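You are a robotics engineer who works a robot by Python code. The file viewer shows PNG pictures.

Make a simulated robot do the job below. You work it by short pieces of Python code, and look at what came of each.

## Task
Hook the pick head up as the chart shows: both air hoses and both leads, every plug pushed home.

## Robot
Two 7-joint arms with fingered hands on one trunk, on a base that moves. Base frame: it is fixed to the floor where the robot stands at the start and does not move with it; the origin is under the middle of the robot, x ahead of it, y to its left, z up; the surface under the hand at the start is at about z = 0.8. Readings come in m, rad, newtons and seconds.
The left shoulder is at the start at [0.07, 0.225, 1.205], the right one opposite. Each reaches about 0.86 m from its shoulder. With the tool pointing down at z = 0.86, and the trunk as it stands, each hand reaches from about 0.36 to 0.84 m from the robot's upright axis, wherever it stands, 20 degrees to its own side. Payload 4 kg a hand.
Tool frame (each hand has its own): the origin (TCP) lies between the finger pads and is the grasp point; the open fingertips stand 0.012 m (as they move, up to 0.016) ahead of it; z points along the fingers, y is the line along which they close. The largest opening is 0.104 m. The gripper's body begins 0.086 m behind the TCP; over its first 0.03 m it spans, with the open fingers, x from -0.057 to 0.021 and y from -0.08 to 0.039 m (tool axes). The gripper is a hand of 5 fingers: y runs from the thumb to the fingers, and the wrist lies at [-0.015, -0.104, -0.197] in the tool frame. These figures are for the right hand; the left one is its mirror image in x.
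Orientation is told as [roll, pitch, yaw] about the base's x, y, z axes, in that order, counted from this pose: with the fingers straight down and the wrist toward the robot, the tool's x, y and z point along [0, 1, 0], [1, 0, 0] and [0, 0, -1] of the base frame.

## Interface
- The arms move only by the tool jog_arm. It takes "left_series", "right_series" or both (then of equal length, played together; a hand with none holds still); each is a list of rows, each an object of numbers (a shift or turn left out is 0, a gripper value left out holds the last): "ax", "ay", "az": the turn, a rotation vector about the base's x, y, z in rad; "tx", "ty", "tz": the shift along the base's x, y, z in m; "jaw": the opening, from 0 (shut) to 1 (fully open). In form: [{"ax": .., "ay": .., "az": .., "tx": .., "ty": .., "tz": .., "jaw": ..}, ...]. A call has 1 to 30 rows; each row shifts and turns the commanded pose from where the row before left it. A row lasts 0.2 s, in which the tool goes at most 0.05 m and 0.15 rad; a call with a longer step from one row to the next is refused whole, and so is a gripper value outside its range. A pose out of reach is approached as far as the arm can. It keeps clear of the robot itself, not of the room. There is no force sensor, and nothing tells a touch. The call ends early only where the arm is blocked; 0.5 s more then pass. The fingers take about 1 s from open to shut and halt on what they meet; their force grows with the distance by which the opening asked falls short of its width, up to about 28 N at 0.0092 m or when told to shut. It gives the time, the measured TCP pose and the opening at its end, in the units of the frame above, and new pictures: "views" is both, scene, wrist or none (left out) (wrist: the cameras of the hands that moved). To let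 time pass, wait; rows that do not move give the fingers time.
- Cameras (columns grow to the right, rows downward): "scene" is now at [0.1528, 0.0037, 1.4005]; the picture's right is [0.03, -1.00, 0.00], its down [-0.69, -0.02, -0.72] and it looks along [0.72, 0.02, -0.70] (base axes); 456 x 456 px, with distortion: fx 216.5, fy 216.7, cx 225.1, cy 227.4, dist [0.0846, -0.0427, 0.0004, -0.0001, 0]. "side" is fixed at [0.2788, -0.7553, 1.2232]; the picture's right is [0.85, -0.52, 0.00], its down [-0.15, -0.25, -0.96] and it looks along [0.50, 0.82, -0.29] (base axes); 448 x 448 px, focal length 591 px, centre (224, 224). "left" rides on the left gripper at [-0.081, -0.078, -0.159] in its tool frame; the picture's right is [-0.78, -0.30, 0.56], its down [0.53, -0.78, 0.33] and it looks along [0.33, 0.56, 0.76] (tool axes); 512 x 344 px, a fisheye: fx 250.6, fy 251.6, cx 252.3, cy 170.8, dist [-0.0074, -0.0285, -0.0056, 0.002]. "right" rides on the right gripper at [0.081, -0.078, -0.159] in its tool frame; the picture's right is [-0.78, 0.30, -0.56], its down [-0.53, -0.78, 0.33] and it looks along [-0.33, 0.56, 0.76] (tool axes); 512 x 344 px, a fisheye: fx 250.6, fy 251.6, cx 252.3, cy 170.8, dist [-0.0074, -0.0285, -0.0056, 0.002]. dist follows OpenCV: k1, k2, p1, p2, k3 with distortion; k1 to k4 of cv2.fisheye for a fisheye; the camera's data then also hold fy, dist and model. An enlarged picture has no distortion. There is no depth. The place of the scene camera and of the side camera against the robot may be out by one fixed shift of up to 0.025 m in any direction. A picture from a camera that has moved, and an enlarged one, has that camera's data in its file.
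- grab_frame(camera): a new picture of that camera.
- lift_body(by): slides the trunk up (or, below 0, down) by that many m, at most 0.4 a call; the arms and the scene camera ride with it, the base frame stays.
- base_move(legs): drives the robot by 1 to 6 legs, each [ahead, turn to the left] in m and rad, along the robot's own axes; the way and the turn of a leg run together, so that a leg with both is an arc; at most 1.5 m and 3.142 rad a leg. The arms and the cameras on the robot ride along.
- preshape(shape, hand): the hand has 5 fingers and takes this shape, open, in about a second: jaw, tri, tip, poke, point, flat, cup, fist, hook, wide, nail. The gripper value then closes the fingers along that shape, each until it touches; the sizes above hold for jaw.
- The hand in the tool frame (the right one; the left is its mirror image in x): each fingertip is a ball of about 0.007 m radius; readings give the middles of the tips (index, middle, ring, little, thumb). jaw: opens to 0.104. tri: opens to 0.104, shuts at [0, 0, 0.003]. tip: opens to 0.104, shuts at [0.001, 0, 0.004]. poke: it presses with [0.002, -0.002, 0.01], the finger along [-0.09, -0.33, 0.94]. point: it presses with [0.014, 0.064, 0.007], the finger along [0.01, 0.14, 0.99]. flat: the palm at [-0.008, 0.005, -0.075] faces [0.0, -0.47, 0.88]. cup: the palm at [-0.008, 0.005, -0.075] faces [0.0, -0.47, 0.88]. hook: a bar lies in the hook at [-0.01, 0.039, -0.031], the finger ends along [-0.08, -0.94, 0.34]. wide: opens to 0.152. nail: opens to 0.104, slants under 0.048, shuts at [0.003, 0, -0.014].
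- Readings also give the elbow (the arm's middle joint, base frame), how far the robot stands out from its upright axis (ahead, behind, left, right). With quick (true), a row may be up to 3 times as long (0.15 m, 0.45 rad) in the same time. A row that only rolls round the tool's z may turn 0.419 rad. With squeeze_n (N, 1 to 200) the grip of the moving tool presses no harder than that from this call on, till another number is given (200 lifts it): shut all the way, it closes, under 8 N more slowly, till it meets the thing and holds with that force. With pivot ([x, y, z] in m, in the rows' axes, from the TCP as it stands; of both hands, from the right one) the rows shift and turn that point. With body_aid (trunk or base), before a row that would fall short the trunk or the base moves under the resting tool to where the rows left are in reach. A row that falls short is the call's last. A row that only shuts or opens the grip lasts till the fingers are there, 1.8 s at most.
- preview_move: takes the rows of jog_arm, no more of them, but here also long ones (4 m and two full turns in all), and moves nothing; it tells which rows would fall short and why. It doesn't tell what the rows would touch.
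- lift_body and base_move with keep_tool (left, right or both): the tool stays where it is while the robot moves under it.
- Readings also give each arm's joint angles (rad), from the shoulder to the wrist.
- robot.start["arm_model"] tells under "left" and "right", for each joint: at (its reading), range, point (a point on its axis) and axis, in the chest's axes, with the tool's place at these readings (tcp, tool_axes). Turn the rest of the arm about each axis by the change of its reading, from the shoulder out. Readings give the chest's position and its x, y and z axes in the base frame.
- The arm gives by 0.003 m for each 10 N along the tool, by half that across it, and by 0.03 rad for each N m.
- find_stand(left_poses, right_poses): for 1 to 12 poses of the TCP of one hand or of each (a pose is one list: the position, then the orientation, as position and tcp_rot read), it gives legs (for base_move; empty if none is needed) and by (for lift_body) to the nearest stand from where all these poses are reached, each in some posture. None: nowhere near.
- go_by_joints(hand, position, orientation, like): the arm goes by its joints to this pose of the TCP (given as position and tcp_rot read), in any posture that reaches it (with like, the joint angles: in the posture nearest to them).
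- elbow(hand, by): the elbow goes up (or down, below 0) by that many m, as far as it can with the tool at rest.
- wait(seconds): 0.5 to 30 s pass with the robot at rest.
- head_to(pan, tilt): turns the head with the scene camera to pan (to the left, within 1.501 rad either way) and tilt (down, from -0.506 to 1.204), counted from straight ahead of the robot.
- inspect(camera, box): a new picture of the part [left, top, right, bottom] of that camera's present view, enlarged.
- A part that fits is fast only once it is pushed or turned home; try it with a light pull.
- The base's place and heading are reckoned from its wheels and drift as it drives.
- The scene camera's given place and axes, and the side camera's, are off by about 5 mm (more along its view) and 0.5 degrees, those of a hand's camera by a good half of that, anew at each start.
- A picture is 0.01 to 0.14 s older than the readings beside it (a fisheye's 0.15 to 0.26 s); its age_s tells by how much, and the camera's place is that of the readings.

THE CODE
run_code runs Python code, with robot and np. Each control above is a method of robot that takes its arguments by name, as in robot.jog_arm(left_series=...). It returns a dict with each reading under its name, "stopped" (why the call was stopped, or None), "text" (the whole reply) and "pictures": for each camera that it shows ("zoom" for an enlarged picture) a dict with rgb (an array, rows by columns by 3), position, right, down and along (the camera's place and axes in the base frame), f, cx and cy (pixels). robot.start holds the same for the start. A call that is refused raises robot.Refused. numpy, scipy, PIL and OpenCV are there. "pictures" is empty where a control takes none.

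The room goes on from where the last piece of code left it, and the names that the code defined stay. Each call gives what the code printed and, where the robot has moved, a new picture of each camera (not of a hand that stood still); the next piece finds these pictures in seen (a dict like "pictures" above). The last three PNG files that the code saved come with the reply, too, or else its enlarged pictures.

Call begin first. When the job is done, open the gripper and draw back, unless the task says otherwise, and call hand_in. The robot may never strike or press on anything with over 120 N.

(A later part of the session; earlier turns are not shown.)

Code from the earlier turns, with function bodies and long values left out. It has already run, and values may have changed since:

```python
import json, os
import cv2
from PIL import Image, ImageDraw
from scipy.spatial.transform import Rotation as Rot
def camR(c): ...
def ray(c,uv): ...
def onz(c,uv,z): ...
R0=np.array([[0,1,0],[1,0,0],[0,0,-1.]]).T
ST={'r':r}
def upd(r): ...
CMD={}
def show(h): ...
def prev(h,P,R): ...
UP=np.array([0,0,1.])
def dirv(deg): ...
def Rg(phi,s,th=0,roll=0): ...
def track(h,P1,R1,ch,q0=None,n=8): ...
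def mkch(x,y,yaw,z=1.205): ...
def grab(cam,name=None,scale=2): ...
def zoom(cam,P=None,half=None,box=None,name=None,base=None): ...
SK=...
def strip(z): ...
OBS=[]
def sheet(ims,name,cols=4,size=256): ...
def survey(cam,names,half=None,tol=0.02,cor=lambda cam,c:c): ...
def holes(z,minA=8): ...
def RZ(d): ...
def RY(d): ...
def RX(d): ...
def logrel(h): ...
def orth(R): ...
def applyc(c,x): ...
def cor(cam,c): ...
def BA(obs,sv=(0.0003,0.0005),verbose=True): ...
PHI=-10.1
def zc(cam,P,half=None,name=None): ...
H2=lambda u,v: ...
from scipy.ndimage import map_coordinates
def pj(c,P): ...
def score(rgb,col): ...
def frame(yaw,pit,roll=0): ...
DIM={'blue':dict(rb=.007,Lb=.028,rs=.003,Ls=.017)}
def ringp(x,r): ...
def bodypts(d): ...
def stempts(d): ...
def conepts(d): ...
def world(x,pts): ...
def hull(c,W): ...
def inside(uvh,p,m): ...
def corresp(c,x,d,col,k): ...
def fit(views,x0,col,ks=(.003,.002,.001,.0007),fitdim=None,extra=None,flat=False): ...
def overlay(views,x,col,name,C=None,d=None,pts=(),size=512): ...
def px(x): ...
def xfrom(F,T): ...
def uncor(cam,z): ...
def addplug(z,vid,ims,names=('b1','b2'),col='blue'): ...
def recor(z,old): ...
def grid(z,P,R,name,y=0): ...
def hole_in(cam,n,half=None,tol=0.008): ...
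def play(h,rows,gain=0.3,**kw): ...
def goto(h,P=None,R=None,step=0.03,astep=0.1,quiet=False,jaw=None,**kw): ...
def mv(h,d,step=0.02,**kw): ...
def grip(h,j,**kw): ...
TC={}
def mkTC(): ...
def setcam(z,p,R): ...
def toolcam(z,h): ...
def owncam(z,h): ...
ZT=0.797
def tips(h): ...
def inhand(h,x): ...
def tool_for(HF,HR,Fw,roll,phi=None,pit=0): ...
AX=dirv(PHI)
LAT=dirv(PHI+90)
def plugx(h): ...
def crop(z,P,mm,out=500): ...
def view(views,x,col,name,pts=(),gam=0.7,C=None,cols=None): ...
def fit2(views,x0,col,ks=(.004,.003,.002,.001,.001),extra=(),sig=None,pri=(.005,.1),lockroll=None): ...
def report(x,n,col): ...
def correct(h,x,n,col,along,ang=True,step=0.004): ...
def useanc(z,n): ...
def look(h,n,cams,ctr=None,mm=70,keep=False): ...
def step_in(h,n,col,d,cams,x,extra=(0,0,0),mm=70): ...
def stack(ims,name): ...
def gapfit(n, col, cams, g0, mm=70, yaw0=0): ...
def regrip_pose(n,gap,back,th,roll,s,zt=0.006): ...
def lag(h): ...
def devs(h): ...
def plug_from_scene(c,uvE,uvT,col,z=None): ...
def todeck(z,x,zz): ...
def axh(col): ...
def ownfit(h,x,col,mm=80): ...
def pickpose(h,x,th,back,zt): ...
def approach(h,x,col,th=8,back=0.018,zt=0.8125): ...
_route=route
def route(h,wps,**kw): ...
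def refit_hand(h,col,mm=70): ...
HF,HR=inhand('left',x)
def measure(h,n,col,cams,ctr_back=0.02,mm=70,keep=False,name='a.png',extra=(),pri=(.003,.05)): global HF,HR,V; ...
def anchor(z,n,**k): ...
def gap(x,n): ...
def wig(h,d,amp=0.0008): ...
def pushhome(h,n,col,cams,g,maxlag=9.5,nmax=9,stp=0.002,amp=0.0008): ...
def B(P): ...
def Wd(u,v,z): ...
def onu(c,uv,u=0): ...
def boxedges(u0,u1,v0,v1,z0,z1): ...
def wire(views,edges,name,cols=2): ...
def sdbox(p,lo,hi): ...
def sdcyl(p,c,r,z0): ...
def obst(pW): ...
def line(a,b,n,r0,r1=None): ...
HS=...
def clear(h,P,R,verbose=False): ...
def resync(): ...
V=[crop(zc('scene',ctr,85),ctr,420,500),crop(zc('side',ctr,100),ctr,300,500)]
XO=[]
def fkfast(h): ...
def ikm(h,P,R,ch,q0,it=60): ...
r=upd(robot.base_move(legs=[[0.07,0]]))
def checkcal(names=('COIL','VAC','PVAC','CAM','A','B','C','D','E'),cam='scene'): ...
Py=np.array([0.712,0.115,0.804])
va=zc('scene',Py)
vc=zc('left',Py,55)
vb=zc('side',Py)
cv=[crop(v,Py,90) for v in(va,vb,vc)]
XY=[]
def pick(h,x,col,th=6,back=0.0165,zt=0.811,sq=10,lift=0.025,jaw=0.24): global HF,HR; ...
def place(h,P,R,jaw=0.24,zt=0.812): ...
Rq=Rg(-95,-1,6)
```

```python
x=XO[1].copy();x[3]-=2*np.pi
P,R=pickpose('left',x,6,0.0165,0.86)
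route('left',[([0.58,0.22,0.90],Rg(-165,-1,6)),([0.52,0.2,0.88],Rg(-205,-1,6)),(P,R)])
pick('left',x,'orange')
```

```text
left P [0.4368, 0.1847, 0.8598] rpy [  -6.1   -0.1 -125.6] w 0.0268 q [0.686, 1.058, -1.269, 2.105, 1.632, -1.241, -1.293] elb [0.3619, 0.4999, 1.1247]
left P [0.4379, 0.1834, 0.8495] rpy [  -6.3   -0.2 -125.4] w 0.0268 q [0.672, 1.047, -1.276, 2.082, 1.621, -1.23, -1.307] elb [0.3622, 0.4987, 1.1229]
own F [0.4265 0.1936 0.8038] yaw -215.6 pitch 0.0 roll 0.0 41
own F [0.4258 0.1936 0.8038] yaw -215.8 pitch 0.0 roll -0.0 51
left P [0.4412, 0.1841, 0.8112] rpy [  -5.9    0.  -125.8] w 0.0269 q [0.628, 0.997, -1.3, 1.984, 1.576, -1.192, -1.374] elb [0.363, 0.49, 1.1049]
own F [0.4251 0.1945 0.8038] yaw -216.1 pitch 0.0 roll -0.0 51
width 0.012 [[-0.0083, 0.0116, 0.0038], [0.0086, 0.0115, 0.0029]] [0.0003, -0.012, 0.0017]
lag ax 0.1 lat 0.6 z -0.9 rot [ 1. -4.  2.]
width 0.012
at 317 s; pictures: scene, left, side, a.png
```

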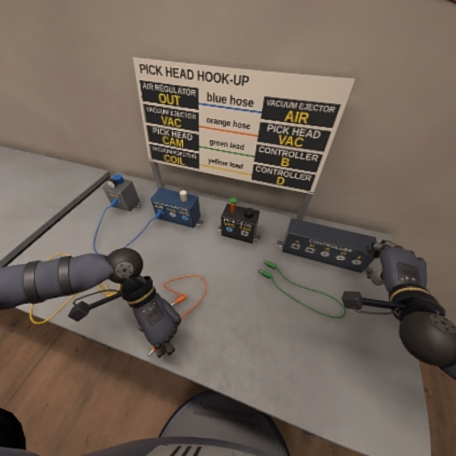

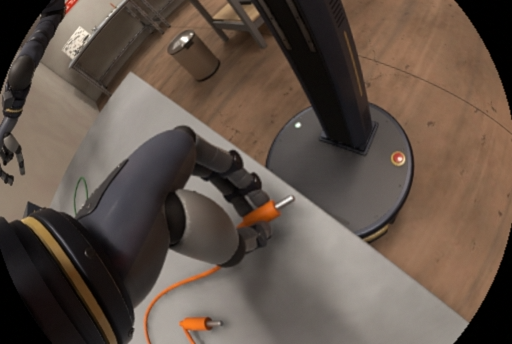

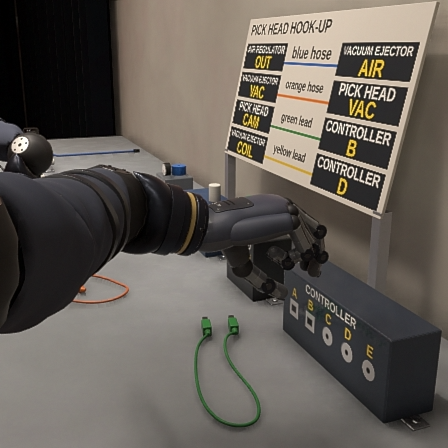

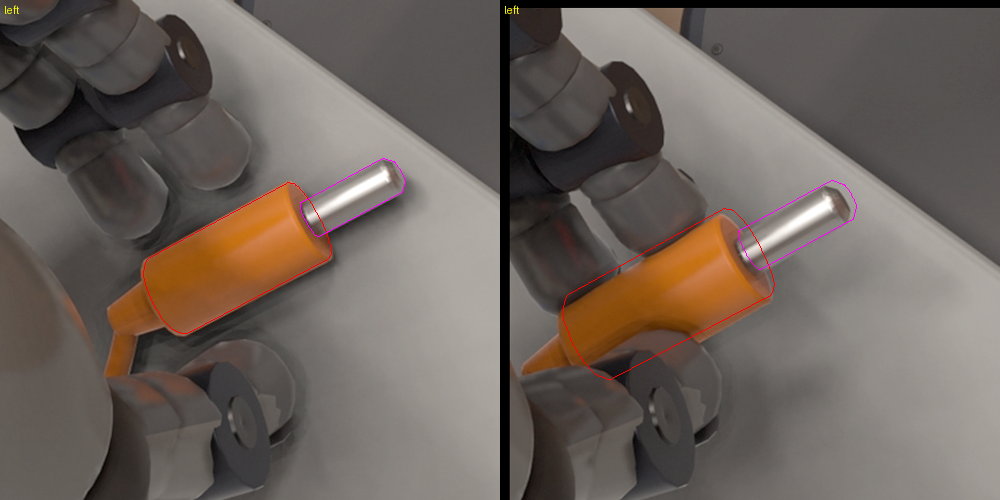

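```python
def lowest(h,P,R):
    S=HS.copy()
    if h=='left': S[:,0]*=-1
    return ((P+S[:,:3]@R.T)[:,2]-S[:,3]).min()-ZT
Ro=RZ(12)@RY(-55)@R0;Po=np.array([0.665,-0.22,0.885]);print('low',lowest('right',Po,Ro),clear('right',Po,Ro),Po+Ro@TC['right'][0])
route('right',[([0.665,-0.25,0.93],RZ(5)@RY(-48)@R0),(Po,Ro)],step=0.02)
HF=np.array([-0.016,0,0.009])
for g in(0.04,0.0): clear('left',*tool_for(HF,HR,SK['PVAC']-g*AX,-12),True)
Pt,Rt=tool_for(HF,HR,SK['PVAC']-0.04*AX,-12)
route('left',[([0.50,0.11,0.86],Rg(-165,-1,6)),([0.60,0.06,0.87],Rg(-100,-1,6)),([0.70,0.08,0.87],Rg(-45,-1,6,-6)),(Pt+[-0.015,0,0.01],Rt),(Pt,Rt)])
x=measure('left','PVAC','orange',['side','scene','right','left'],ctr_back=0.03,mm=90)
```

```text
low 0.058896229805166955 0.07051558969387656 [ 0.4777 -0.1783  0.9125]
right P [0.6652, -0.2179, 0.8828] rpy [ -0.3 -54.9  12.1] w 0.0273 q [0.084, 0.949, -0.979, 1.876, -1.477, -0.813, 2.232] elb [0.268, -0.4859, 1.0576]
{'ph': (0.037, 22)}
{'ph': (-0.003, 22), 'cup': (0.025, 5), 'knob': (0.026, 13)}
left P [0.7596, 0.0765, 0.8532] rpy [-6.1 11.7 80. ] w 0.0123 q [0.696, -0.019, -0.686, 1.222, -0.038, -1.892, 1.983] elb [0.4638, 0.2052, 1.0142]
anchor side PVAC [-0.2 -0. ]
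no anchor scene
anchor right PVAC [1.7 0.1]
tip rel socket mm: along -25.9 left -0.9 up -0.8 | yaw err 0.6 pitch -1.5 roll -11.9 | shoulder gap 41.9
HF [-0.0139 -0.0006  0.0092] w 0.0123 shifts [[0.0, 0.1], [-0.0, 0.0], [0.0, -0.1], [1.4, -0.1]]
at 329 s; pictures: scene, right, left, side, a.png
```

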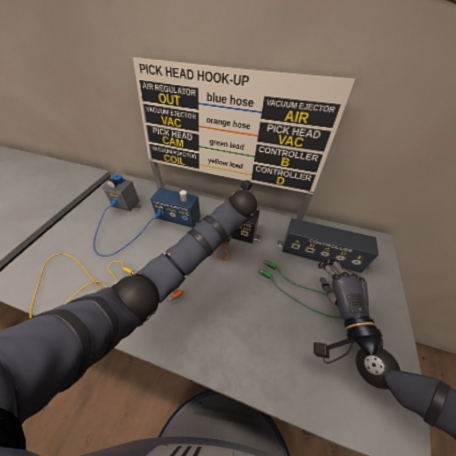

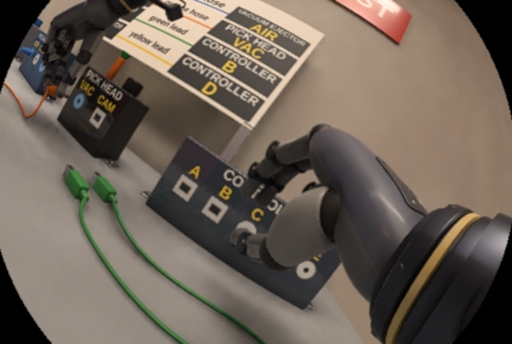

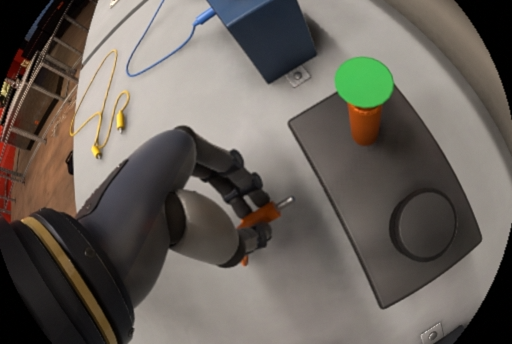

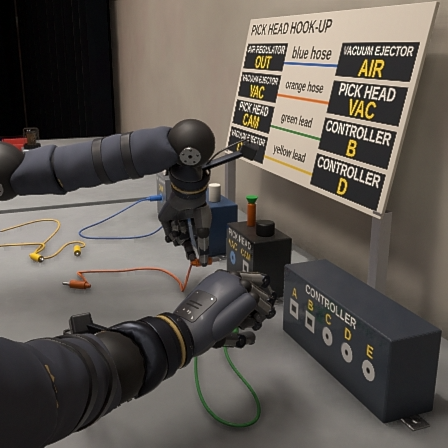

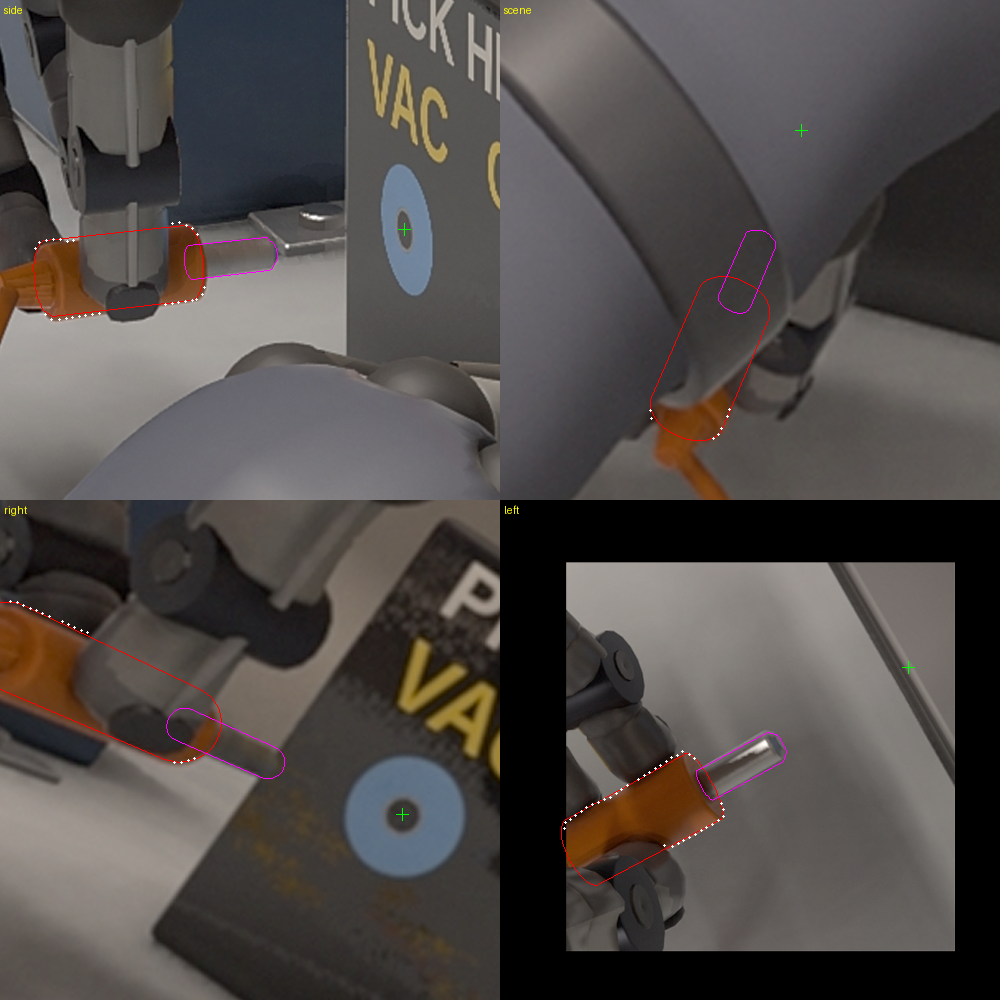

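```python
def lineup(h,n,col,cams,x,tol=0.0006):
    for al in(-0.006,-0.004,-0.004):
        correct(h,x,n,col,al);x=measure(h,n,col,cams,name='a.png')
        e=world(x,np.array([[DIM[col]['Ls'],0,0]]))[0]-SK[n]
        if al>-0.005 and np.hypot(e@LAT,e[2])<tol: break
    return x,e
x,e=lineup('left','PVAC','orange',['side','right','left'],x)
i0=Image.open('a.png').copy()
mv('left',(0.003-e@AX)*AX-0.5*(e@LAT)*LAT-0.5*e[2]*UP,step=0.002,gain=0,quiet=True);print(*devs('left')[:2])
x,i1=gapfit('PVAC','orange',['side','right'],[0.013,0.016]);g=gap(x,'PVAC')
if g<0.0148:
    wig('left',0.004,0.0005);wig('left',0.004,0.0005);print(*devs('left')[:2])
    x,i1=gapfit('PVAC','orange',['side','right'],[g-0.007,g-0.004]);g=gap(x,'PVAC')
stack([i0,i1],'a.png')
```

```text
anchor side PVAC [-0.2 -0. ]
anchor right PVAC [1.9 0.3]
tip rel socket mm: along -5.6 left -1.1 up 0.8 | yaw err 0.2 pitch 1.3 roll -11.9 | shoulder gap 21.6
HF [-0.0144 -0.0018  0.009 ] w 0.0123 shifts [[-0.0, -0.0], [-0.0, 0.0], [0.2, -0.6]]
anchor side PVAC [-0.1 -0. ]
anchor right PVAC [1.6 0.1]
tip rel socket mm: along -3.6 left 0.2 up 0.2 | yaw err 0.1 pitch 0.1 roll -11.9 | shoulder gap 19.6
HF [-0.0149 -0.0017  0.0088] w 0.0123 shifts [[0.0, -0.0], [-0.0, 0.0], [-0.3, -0.0]]
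lag ax 2.4 lat -0.1 z 0.7 rot [ 1. -1. -3.]
tip rel socket mm: along -2.8 left -5.0 up 2.4 | yaw err -0.6 pitch 0.3 roll 0.0 | shoulder gap 18.8
at 333 s; pictures: scene, left, side, a.png
```

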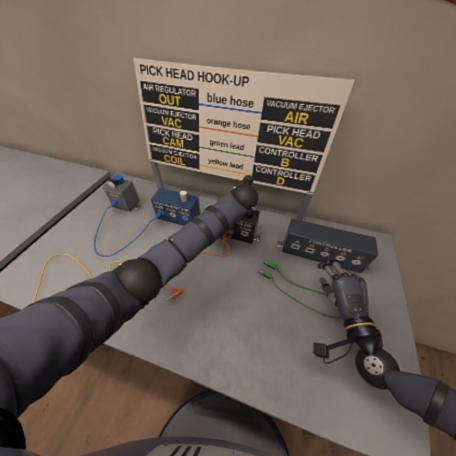

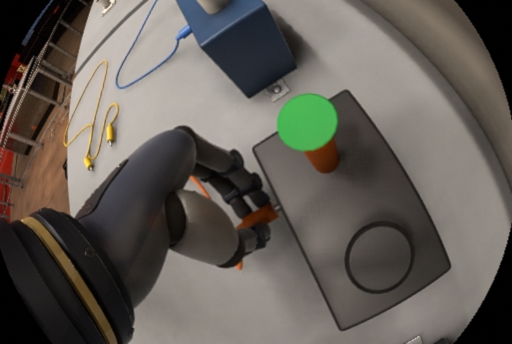

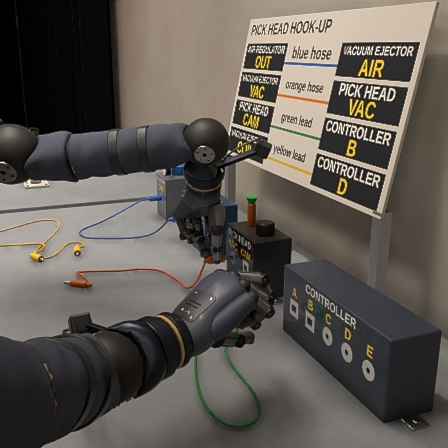

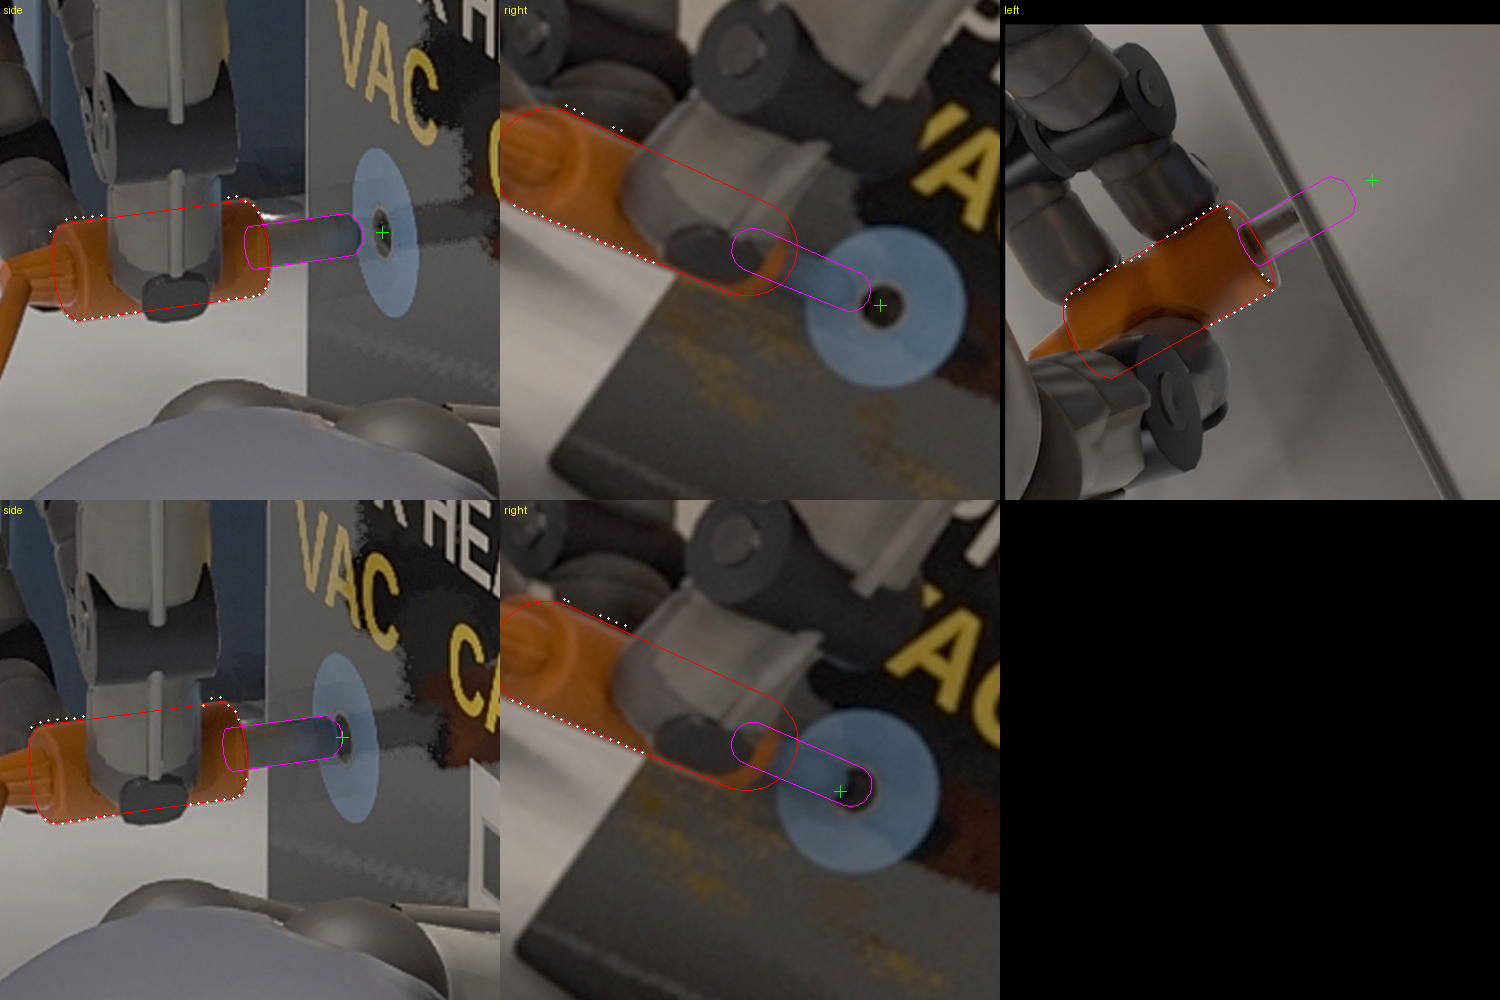

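```python
mv('left',-0.011*AX,step=0.003,gain=0,quiet=True);print(*devs('left')[:2])
def look(h,n,cams,ctr=None,mm=70,keep=False):
    ctr=SK[n]-0.02*AX if ctr is None else ctr;V=[]
    for cam in cams:
        if cam==h: z=owncam(zc(cam,ctr),h);z['anch']=False
        elif keep:
            z=useanc(zc(cam,ctr),n)
            if cam in('left','right'): z['anch']=False
        else: z=anchor(zc(cam,ctr),n) if n else zc(cam,ctr)
        # scale the crop so that the whole plug and the socket are in
        sc=z['f']/((ctr-z['position'])@z['along']);ext=abs(pj(z,np.array([ctr-0.032*AX,ctr+0.032*AX]))-pj(z,ctr)).max()/sc*2000
        V.append(crop(z,ctr,max(mm,ext*1.12)))
    return V
x=measure('left','PVAC','orange',['side','right','left'],ctr_back=0.026)
view(V,None,'orange','b.png',gam=0.55)
```

```text
lag ax -0.6 lat 0.2 z -1.0 rot [-1. -3. -5.]
anchor side PVAC [-0.3  0.1]
anchor right PVAC [1.3 0.2]
tip rel socket mm: along -8.2 left -0.1 up -0.5 | yaw err 1.3 pitch -1.5 roll -11.9 | shoulder gap 24.1
HF [-0.0147 -0.0022  0.0091] w 0.0124 shifts [[0.0, -0.0], [-0.0, 0.0], [-0.7, -0.6]]
at 334 s; pictures: scene, left, side, a.png, b.png
```

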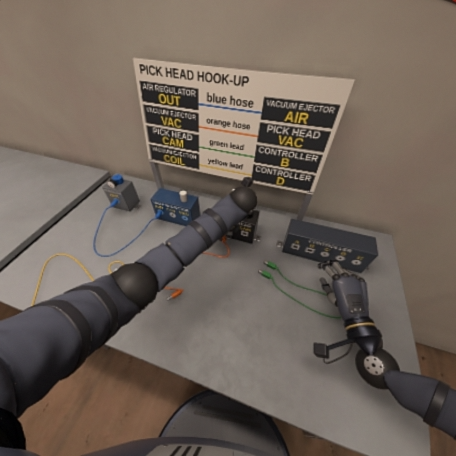

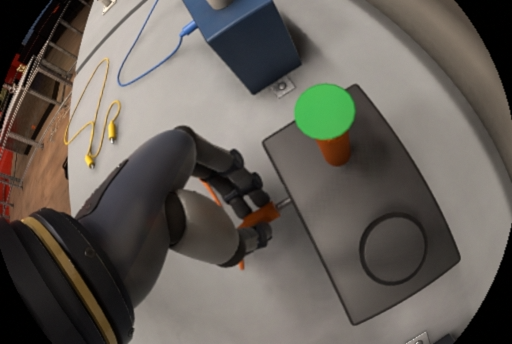

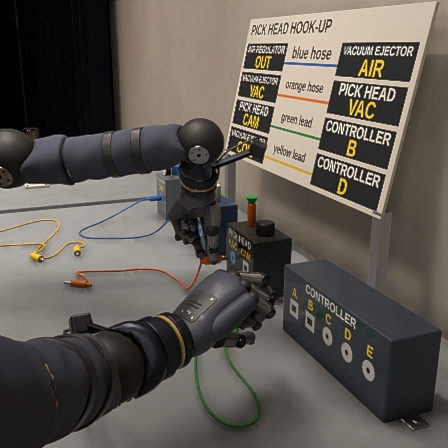

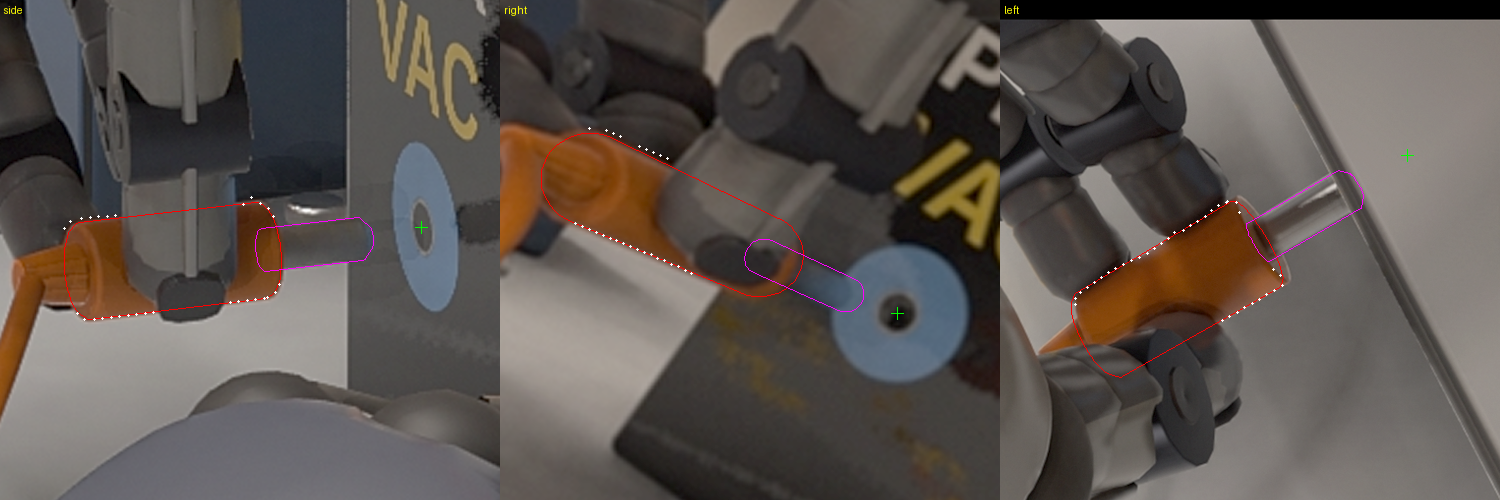

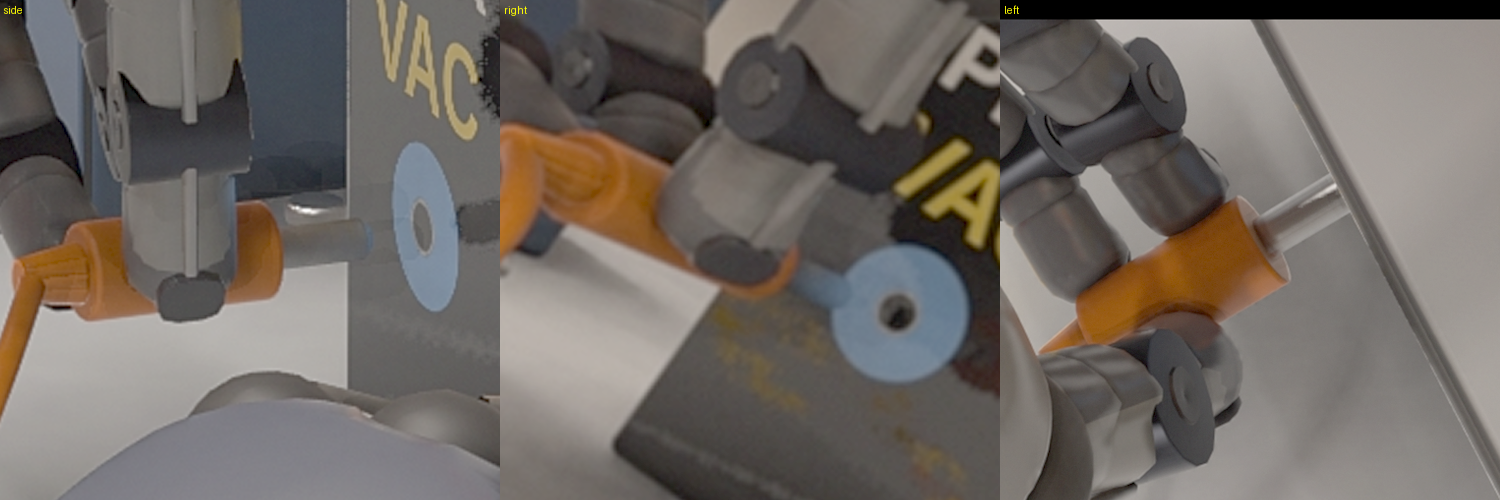

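```python
def sidegap(n,col,g0,mm=70,cam='side'):
    # one view only: plug assumed on the socket's axis; gives gap along the axis and height error
    ctr=SK[n]-0.014*AX;z=crop(useanc(zc(cam,ctr),n),ctr,mm);best=None
    for g in np.atleast_1d(g0):
        o=fit2([z],np.r_[SK[n]-g*AX,np.radians(PHI),0,0],col,ks=(.003,.002,.0015,.001),pri=(.002,.04));nn=len(o[2][0])
        if best is None or nn>best[0]: best=(nn,o)
    x,VV,C,sh=best[1];o=z['position'];d=x[:3]-o
    Fa=o+d*((SK[n]-o)@LAT)/(d@LAT);g=-(Fa-SK[n])@AX
    T=world(x,np.array([[DIM[col]['Ls'],0,0]]))[0];d=T-o;Tf=o+d*((SK[n]-o)@AX)/(d@AX)-SK[n]
    print('  gap if on axis %.1f (up %.1f, pitch %.1f) | if tip on face: left %.1f up %.1f'%(g*1e3,(Fa[2]-SK[n][2])*1e3,np.degrees(x[4]),Tf@LAT*1e3,Tf[2]*1e3))
    view(VV,x,col,'t.png',pts=[SK[n]],C=C);im=Image.open('t.png').copy();os.remove('t.png');return g,im
def row(ims,name):
    sheet(ims,name,len(ims),ims[0].width)
mv('left',0.003*AX-0.0016*LAT+[0,0,0.0003],step=0.002,gain=0,quiet=True)
mv('left',0.009*AX,step=0.002,gain=0,quiet=True);print(*devs('left')[:2])
g,i1=sidegap('PVAC','orange',[0.012,0.016]);ims=[i1]
if g<0.0148:
    wig('left',0.004,0.0005);wig('left',0.0035,0.0005);print(*devs('left')[:2])
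    g,i1=sidegap('PVAC','orange',[g-0.007,g-0.004]);ims.append(i1)
os.remove('b.png');row(ims,'a.png')
```

```text
lag ax 2.0 lat -0.8 z -0.4 rot [ 0.  1. -4.]
  gap if on axis 16.2 (up -0.3, pitch -0.2) | if tip on face: left 0.1 up -0.5
at 336 s; pictures: scene, left, side, a.png
```

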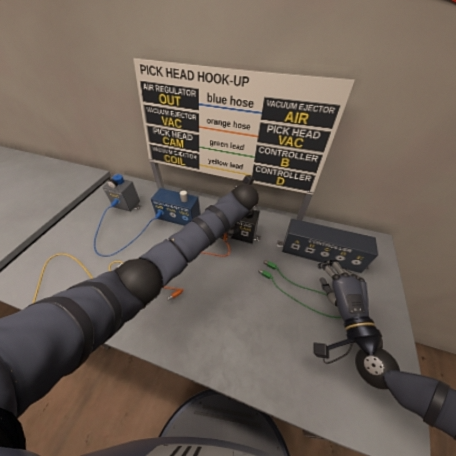

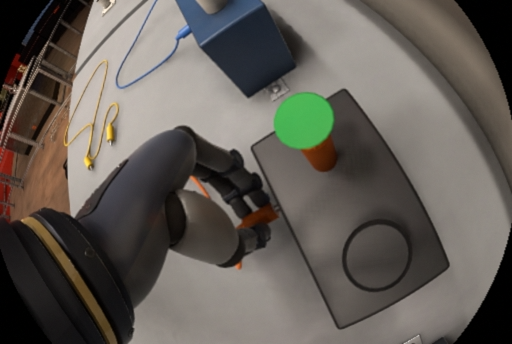

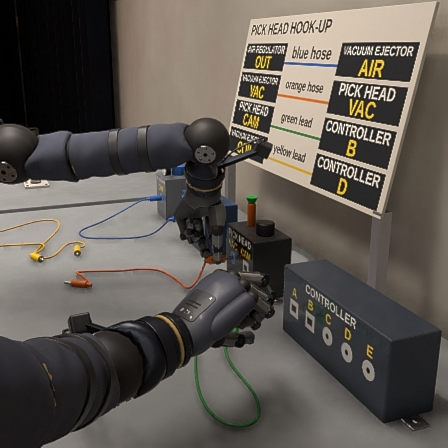

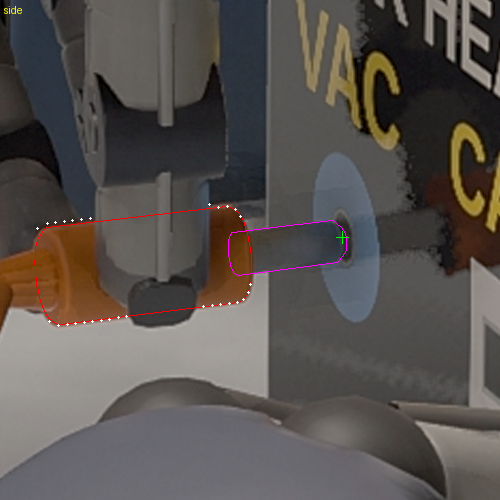

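```python
c0=SK['PVAC']
V=[crop(useanc(zc('side',c0),'PVAC'),c0,30),crop(useanc(zc('right',c0),'PVAC'),c0,36),crop(owncam(zc('left',c0-0.012*AX),'left'),c0-0.012*AX,50)]
view(V,None,'orange','a.png',gam=0.5)
```

```text
at 336 s; pictures: a.png
```

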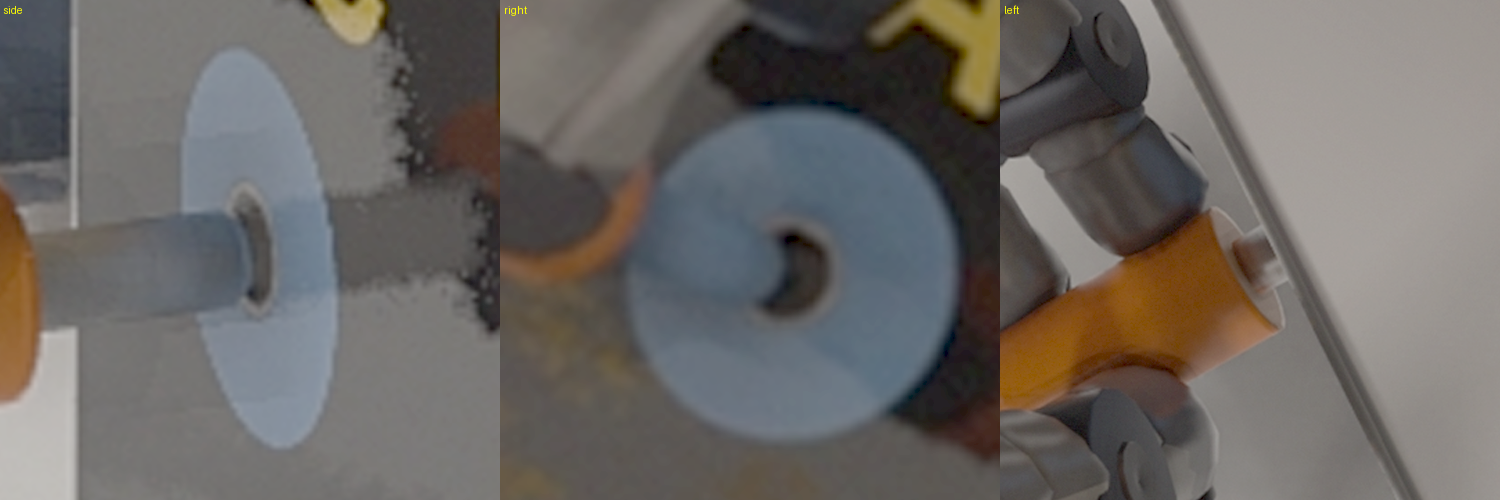

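```python
mv('left',-0.005*AX,step=0.003,gain=0,quiet=True)
mv('left',-0.002*LAT+[0,0,0.0005],gain=0,quiet=True)
V=[crop(useanc(zc('side',c0),'PVAC'),c0,30),crop(useanc(zc('right',c0),'PVAC'),c0,36)]
mv('left',0.006*AX,step=0.002,gain=0,quiet=True);print(*devs('left')[:2])
V+=[crop(useanc(zc('side',c0),'PVAC'),c0,30),crop(useanc(zc('right',c0),'PVAC'),c0,36)]
g,i1=sidegap('PVAC','orange',[0.012,0.016])
view([dict(v,rgb=cv2.resize(v['rgb'],(350,350))) for v in V],None,'orange','a.png',gam=0.5,cols=4)
```

```text
lag ax 4.0 lat -1.5 z 0.4 rot [ 0.  1. -3.]
  gap if on axis 15.7 (up -1.8, pitch -2.0) | if tip on face: left -1.3 up -2.0
at 338 s; pictures: scene, side, a.png
```

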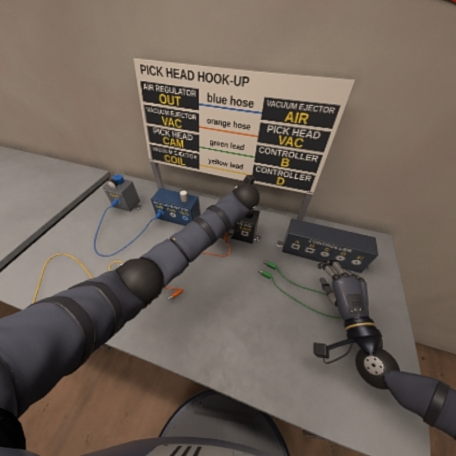

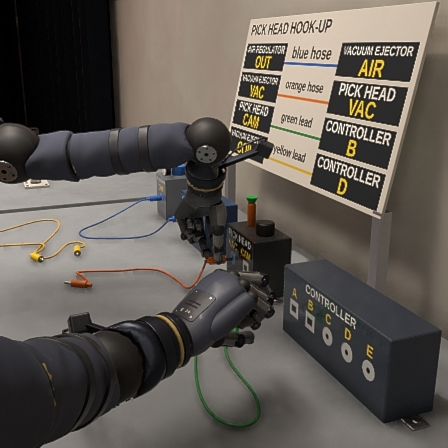

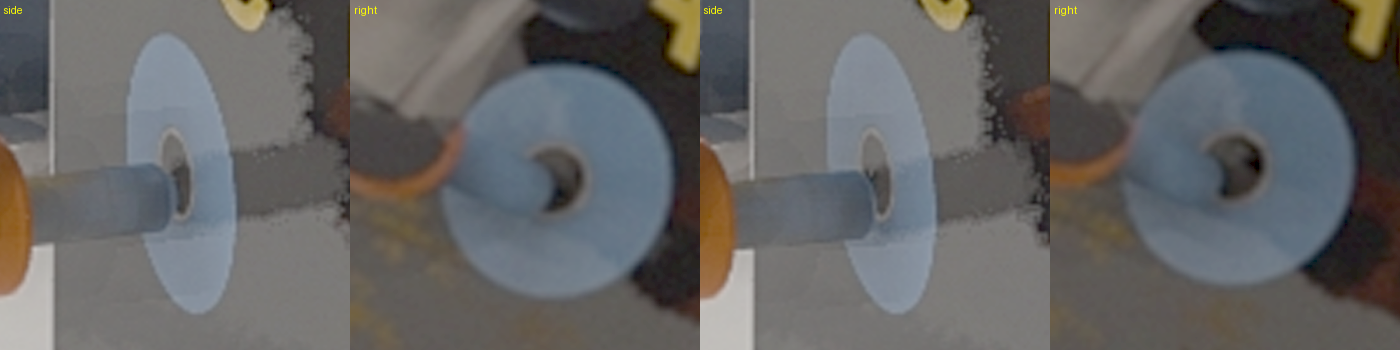

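```python
mv('left',-0.012*AX,step=0.004,gain=0,quiet=True);print(*devs('left')[:2])
mv('left',-0.055*AX,step=0.012,gain=0,quiet=True);print(*devs('left')[:2])
def rectify(z,n,half=0.022,res=0.0002):
    g=np.arange(-half,half+1e-9,res);A,Z=np.meshgrid(g,g)
    P=SK[n]-A[...,None]*LAT-Z[...,None]*UP;uv=pj(z,P).astype(np.float32)
    return cv2.remap(z['rgb'],uv[...,0],uv[...,1],cv2.INTER_CUBIC,borderMode=cv2.BORDER_REPLICATE),g
RING={'R':0.0120,'hole':0.0031}
def outline(n):
    if n in('CAM','A','B'):
        w,hh=RING['w']/2,RING['h']/2;t=np.linspace(-.85,.85,18);P=[];N=[]
        for s in(-1,1):
            P+=[(s*w,hh*k) for k in t]+[(w*k,s*hh) for k in t];N+=[(s,0)]*18+[(0,s)]*18
        return np.array(P),np.array(N,float)
    th=np.linspace(0,2*np.pi,72,endpoint=False);N=np.c_[np.cos(th),np.sin(th)];return N*RING['R'],N
def ringfind(z,n,rng=0.009,res=0.0002):
    im,g=rectify(z,n,0.024,res);I=cv2.GaussianBlur(im.astype(np.float32),(0,0),1.0);P,N=outline(n);m=int(rng/res);c=len(g)//2;S=np.zeros((2*m+1,2*m+1))
    def patch(p): return cv2.getRectSubPix(I,(2*m+1,2*m+1),(c+p[0]/res,c+p[1]/res))
    for p,nn in zip(P,N): S+=np.sqrt(np.linalg.norm(patch(p-0.0005*nn)-patch(p+0.0005*nn),axis=2)+4)
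    S=cv2.GaussianBlur(S,(0,0),1.0);j,i=np.unravel_index(S.argmax(),S.shape);w=np.clip(S-(S.max()-0.15*(S.max()-np.median(S))),0,None);yy,xx=np.mgrid[:2*m+1,:2*m+1];w*=np.hypot(yy-j,xx-i)<8
    a,b=((w*xx).sum()/w.sum()-m)*res,((w*yy).sum()/w.sum()-m)*res
    vis=Image.fromarray(im).point(lambda v:255*(v/255)**0.7);D=ImageDraw.Draw(vis)
    for p in P: D.point((c+(a+p[0])/res,c+(b+p[1])/res),fill=(255,0,0))
    return pj(z,SK[n]-a*LAT-b*UP),S.max()/np.median(S),vis,(a,b)
ims=[]
for cam in('side','right','left'):
    z=zc(cam,SK['PVAC']);z=owncam(z,'left') if cam=='left' else z
    for RR in(0.0115,0.012,0.0125):
        RING['R']=RR;uv,q,vis,ab=ringfind(z,'PVAC');print(cam,RR,round(q,2),np.array(ab)*1e3)
    RING['R']=0.012;ims.append(ringfind(z,'PVAC')[2].resize((360,360)))
z=owncam(zc('left',SK['PVAC']-0.045*AX,75),'left');ims.append(Image.fromarray(z['rgb']).resize((360,360)))
row(ims,'a.png')
```

```text
lag ax 0.2 lat 0.6 z 0.0 rot [-3. -3. -6.]
lag ax 0.2 lat 0.0 z -1.0 rot [-4. -5. -6.]
side 0.0115 2.1 [ 0.3669 -0.2792]
side 0.012 2.98 [ 0.5109 -0.2358]
side 0.0125 2.68 [ 0.5211 -0.2132]
right 0.0115 1.95 [ 1.2499 -0.6445]
right 0.012 2.76 [ 1.273  -0.6003]
right 0.0125 2.62 [ 1.277  -0.5908]
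left 0.0115 1.4 [ 5.2523 -8.6388]
left 0.012 1.54 [ 5.289  -8.5951]
left 0.0125 1.45 [ 5.2523 -8.5456]
at 340 s; pictures: scene, left, side, a.png
```

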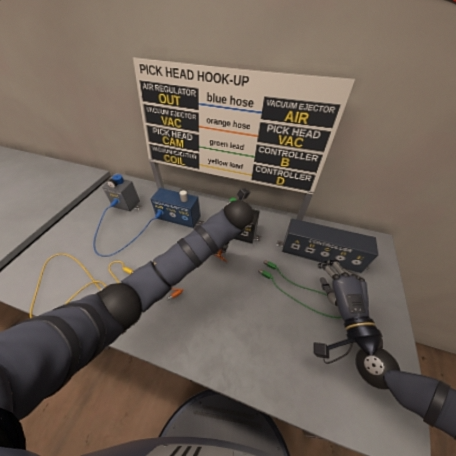

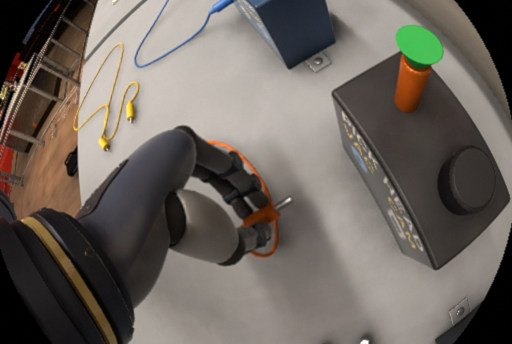

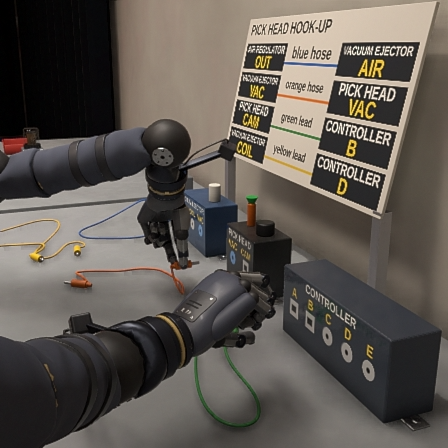

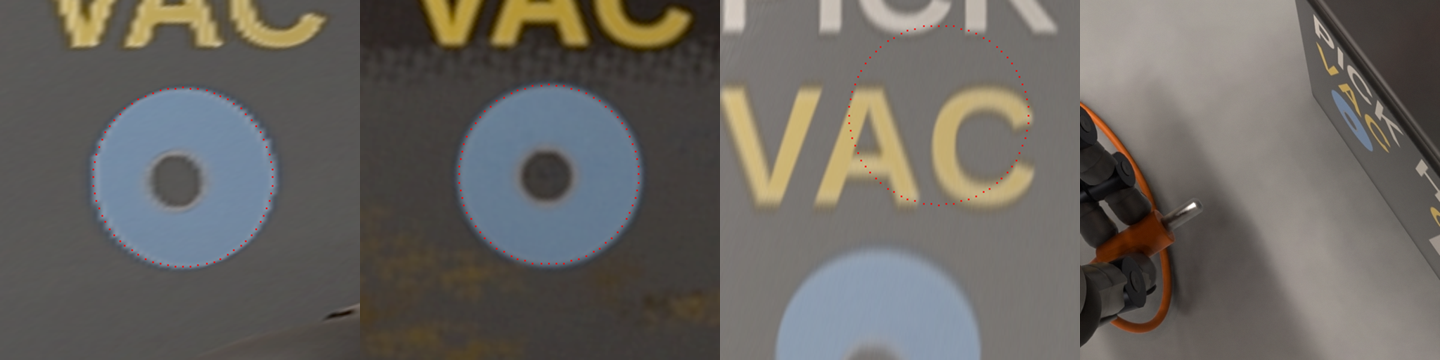

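```python
RING.update(R=0.0122,w=0.024,h=0.022)
PROUD=0.0005
def ringanchor(z,n,wide=False):
    # shift the camera so that the ring (which lies PROUD behind the hole's spot) projects where it is seen
    best=None
    for du in(np.arange(-0.005,0.0051,0.001) if wide else [0]):
        d=dict(z);d['position']=z['position']+(du-PROUD)*AX
        if (SK[n]-d['position'])@AX<0.008: continue
        uv,q,vis,ab=ringfind(d,n,0.006 if wide else 0.008)
        if best is None or q>best[0]: best=(q,uv,vis)
    q,uv,vis=best;o,r_=ray(z,uv);w=SK[n]+PROUD*AX-o;sh=w-r_*(w@r_)
    print('ring',z['cam'],n,'q %.2f'%q,'cam shift ax/lat/z mm',np.round([sh@AX*1e3,sh@LAT*1e3,sh[2]*1e3],1));return sh,q,vis
def shifted(z,sh): d=dict(z);d['position']=z['position']+sh;d['anch']=True;return d
def backmeasure(h,n,col,cams,name='a.png'):
    global HF,HR,V
    x0=plugx(h);V=[];vs=[]
    for cam in cams:
        zs_=zc(cam,SK[n]);zp=zc(cam,x0[:3]-0.005*AX)
        if cam==h: zs_,zp=owncam(zs_,h),owncam(zp,h)
        else: zp=setcam(zp,zs_['position'],camR(zs_))
        sh,q,vis=ringanchor(zs_,n,wide=cam==h);vs.append(vis)
        if cam==h: x0[:3]+=sh
        V.append((zp,sh))
    V=[crop(shifted(zp,sh),x0[:3]-0.005*AX,75) for zp,sh in V]
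    x,VV,C,sh=fit2(V,x0,col,ks=(.004,.003,.002,.0015,.001),pri=(.004,.05))
    report(x,n,col);HF,HR=inhand(h,x);print('HF',HF,'w',ST['r'][h+'_grip_width'],'n',[len(c) for c in C],'shifts',(sh*1000).round(2).tolist())
    view(VV,x,col,name,C=C,cols=len(VV));im=Image.open(name).copy();sheet(vs,name,len(vs),200);stack([im,Image.open(name).copy()],name);return x
import inspect as _i
def corresp(c,x,d,col,k):
    if '_s' not in c: c['_s']={}
    if col not in c['_s']: c['_s'][col]=score(c['rgb'],col)
    S=c['_s'][col];bp=bodypts(d);uv,hv=hull(c,world(x,bp));sc=c['f']/((x[:3]-c['position'])@c['along'])
    us,hs=hull(c,world(x,stempts(d)));uc,hc=hull(c,world(x,conepts(d)));cen=uv[hv].mean(0);out=[]
    kk=max(3,k*sc);ts=np.arange(-kk,kk+.1,.5);acc=0;stp=0.0012*sc;off=max(2,1.3*c.get('up',1));thr={'orange':0.10,'green':0.08}.get(col,0.12)
    for i,j in zip(hv,np.roll(hv,-1)):
        e=uv[j]-uv[i];L=np.linalg.norm(e)
        if L<1e-6: continue
        n=np.array([e[1],-e[0]])/L
        if n@(uv[i]-cen)<0:n=-n
        while acc<L:
            t=acc/L;acc+=stp;p=uv[i]+t*e
            if inside(us[hs],p,.0005*sc) or inside(uc[hc],p,.0007*sc): continue
            if not(kk+5<p[0]<S.shape[1]-kk-5 and kk+5<p[1]<S.shape[0]-kk-5): continue
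            Q=p+ts[:,None]*n
            a=map_coordinates(S,[(Q-off*n)[:,1],(Q-off*n)[:,0]],order=1);b=map_coordinates(S,[(Q+off*n)[:,1],(Q+off*n)[:,0]],order=1)
            g=a-b;m=np.argmax(g)
            if g[m]<thr or m in(0,len(ts)-1): continue
            w=np.clip(g-0.6*g[m],0,None)*(abs(ts-ts[m])<1.5*off);q=p+n*(w@ts/w.sum())
            out.append((i,j,t,n,q,0))
        acc-=L
    return out
_crop=crop
def crop(z,P,mm,out=500):
    d=_crop(z,np.array(P),mm,out);d['up']=d['f']/z['f'];return d
x=backmeasure('left','PVAC','orange',['side','left'])
```

```text
ring side PVAC q 3.02 cam shift ax/lat/z mm [ 0.2 -0.1  0. ]
ring left PVAC q 2.52 cam shift ax/lat/z mm [3.8 2.3 1.1]
tip rel socket mm: along -59.2 left -0.3 up -0.8 | yaw err 0.9 pitch 0.8 roll -11.9 | shoulder gap 75.2
HF [-0.0175  0.0017  0.0104] w 0.0092 n [20, 34] shifts [[0.0, 0.01], [-0.0, -0.0]]
at 340 s; pictures: a.png
```

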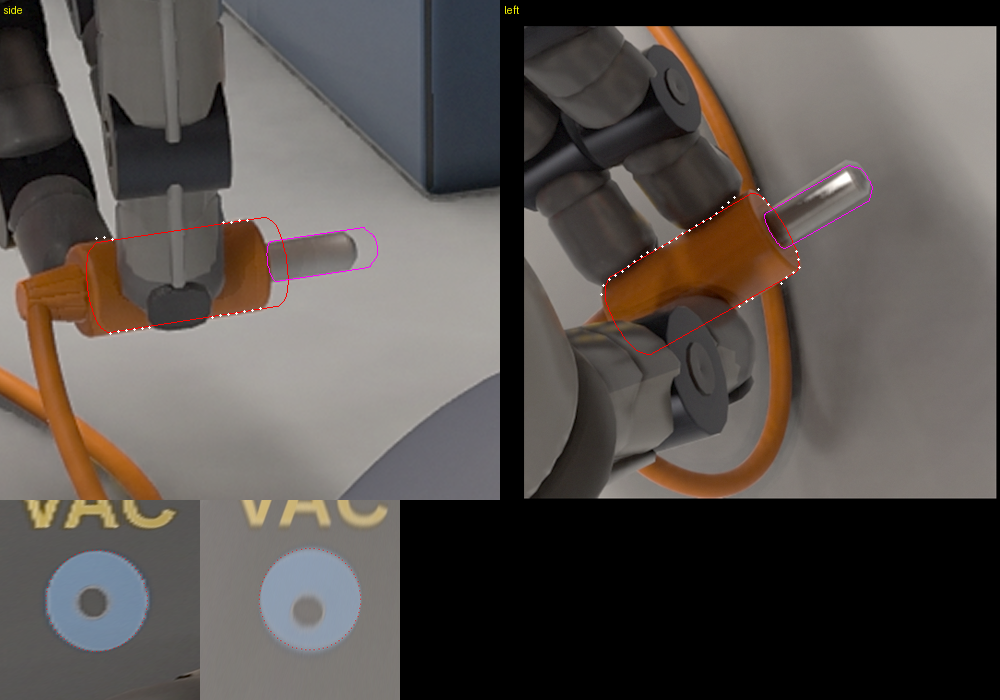

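```python
cc=Wd(-0.015,-0.195,0.86)
zr=zc('left',cc,125);zo=owncam(zr,'left');print('reading cam',zr['position'],'cmd cam',zo['position'],Rot.from_matrix(camR(zr)@camR(zo).T).as_rotvec())
def circ(c,r,e1,e2,n=24):
    t=np.linspace(0,2*np.pi,n+1);p=[c+r*(np.cos(a)*e1+np.sin(a)*e2) for a in t];return list(zip(p[:-1],p[1:]))
E=boxedges(0,0.07,-0.2585,-0.1435,ZT,0.902)+circ(SK['PVAC'],.0122,LAT,UP)+circ(SK['CAM'],.012,LAT,UP)+circ(Wd(.035,-.1727,.954),.011,AX,LAT)+circ(Wd(.035,-.229,.9224),.016,AX,LAT)
xx=plugx('left');xx[:3]=CMD['left'][0]+CMD['left'][1]@np.array([-0.0152,-0.001,0.009])
E+=circ(xx[:3],.00675,LAT,UP)+circ(xx[:3]-0.0275*AX,.00675,LAT,UP)
k=2;z2=dict(zo,rgb=cv2.resize(zo['rgb'],None,fx=k,fy=k,interpolation=cv2.INTER_CUBIC),f=zo['f']*k,cx=(zo['cx']+.5)*k-.5,cy=(zo['cy']+.5)*k-.5)
wire([z2],E,'a.png',1)
for half in(43,60,125):
    z=owncam(zc('left',SK['PVAC'],half),'left');print(half,z['f'],z['cx'],z['cy']);ringanchor(z,'PVAC',True)
```

```text
reading cam [0.7749 0.026  1.0359] cmd cam [0.7764 0.0258 1.034 ] [-0.0033 -0.0075 -0.005 ]
43 1144.1 -308.2 347.5
ring left PVAC q 2.50 cam shift ax/lat/z mm [3.8 2.3 1.1]
60 786.5 -155.1 324.7
ring left PVAC q 2.28 cam shift ax/lat/z mm [3.8 2.3 1.1]
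125 174.3 138.1 373.6
ring left PVAC q 1.53 cam shift ax/lat/z mm [4.1 1.9 1. ]
at 340 s; pictures: a.png
```

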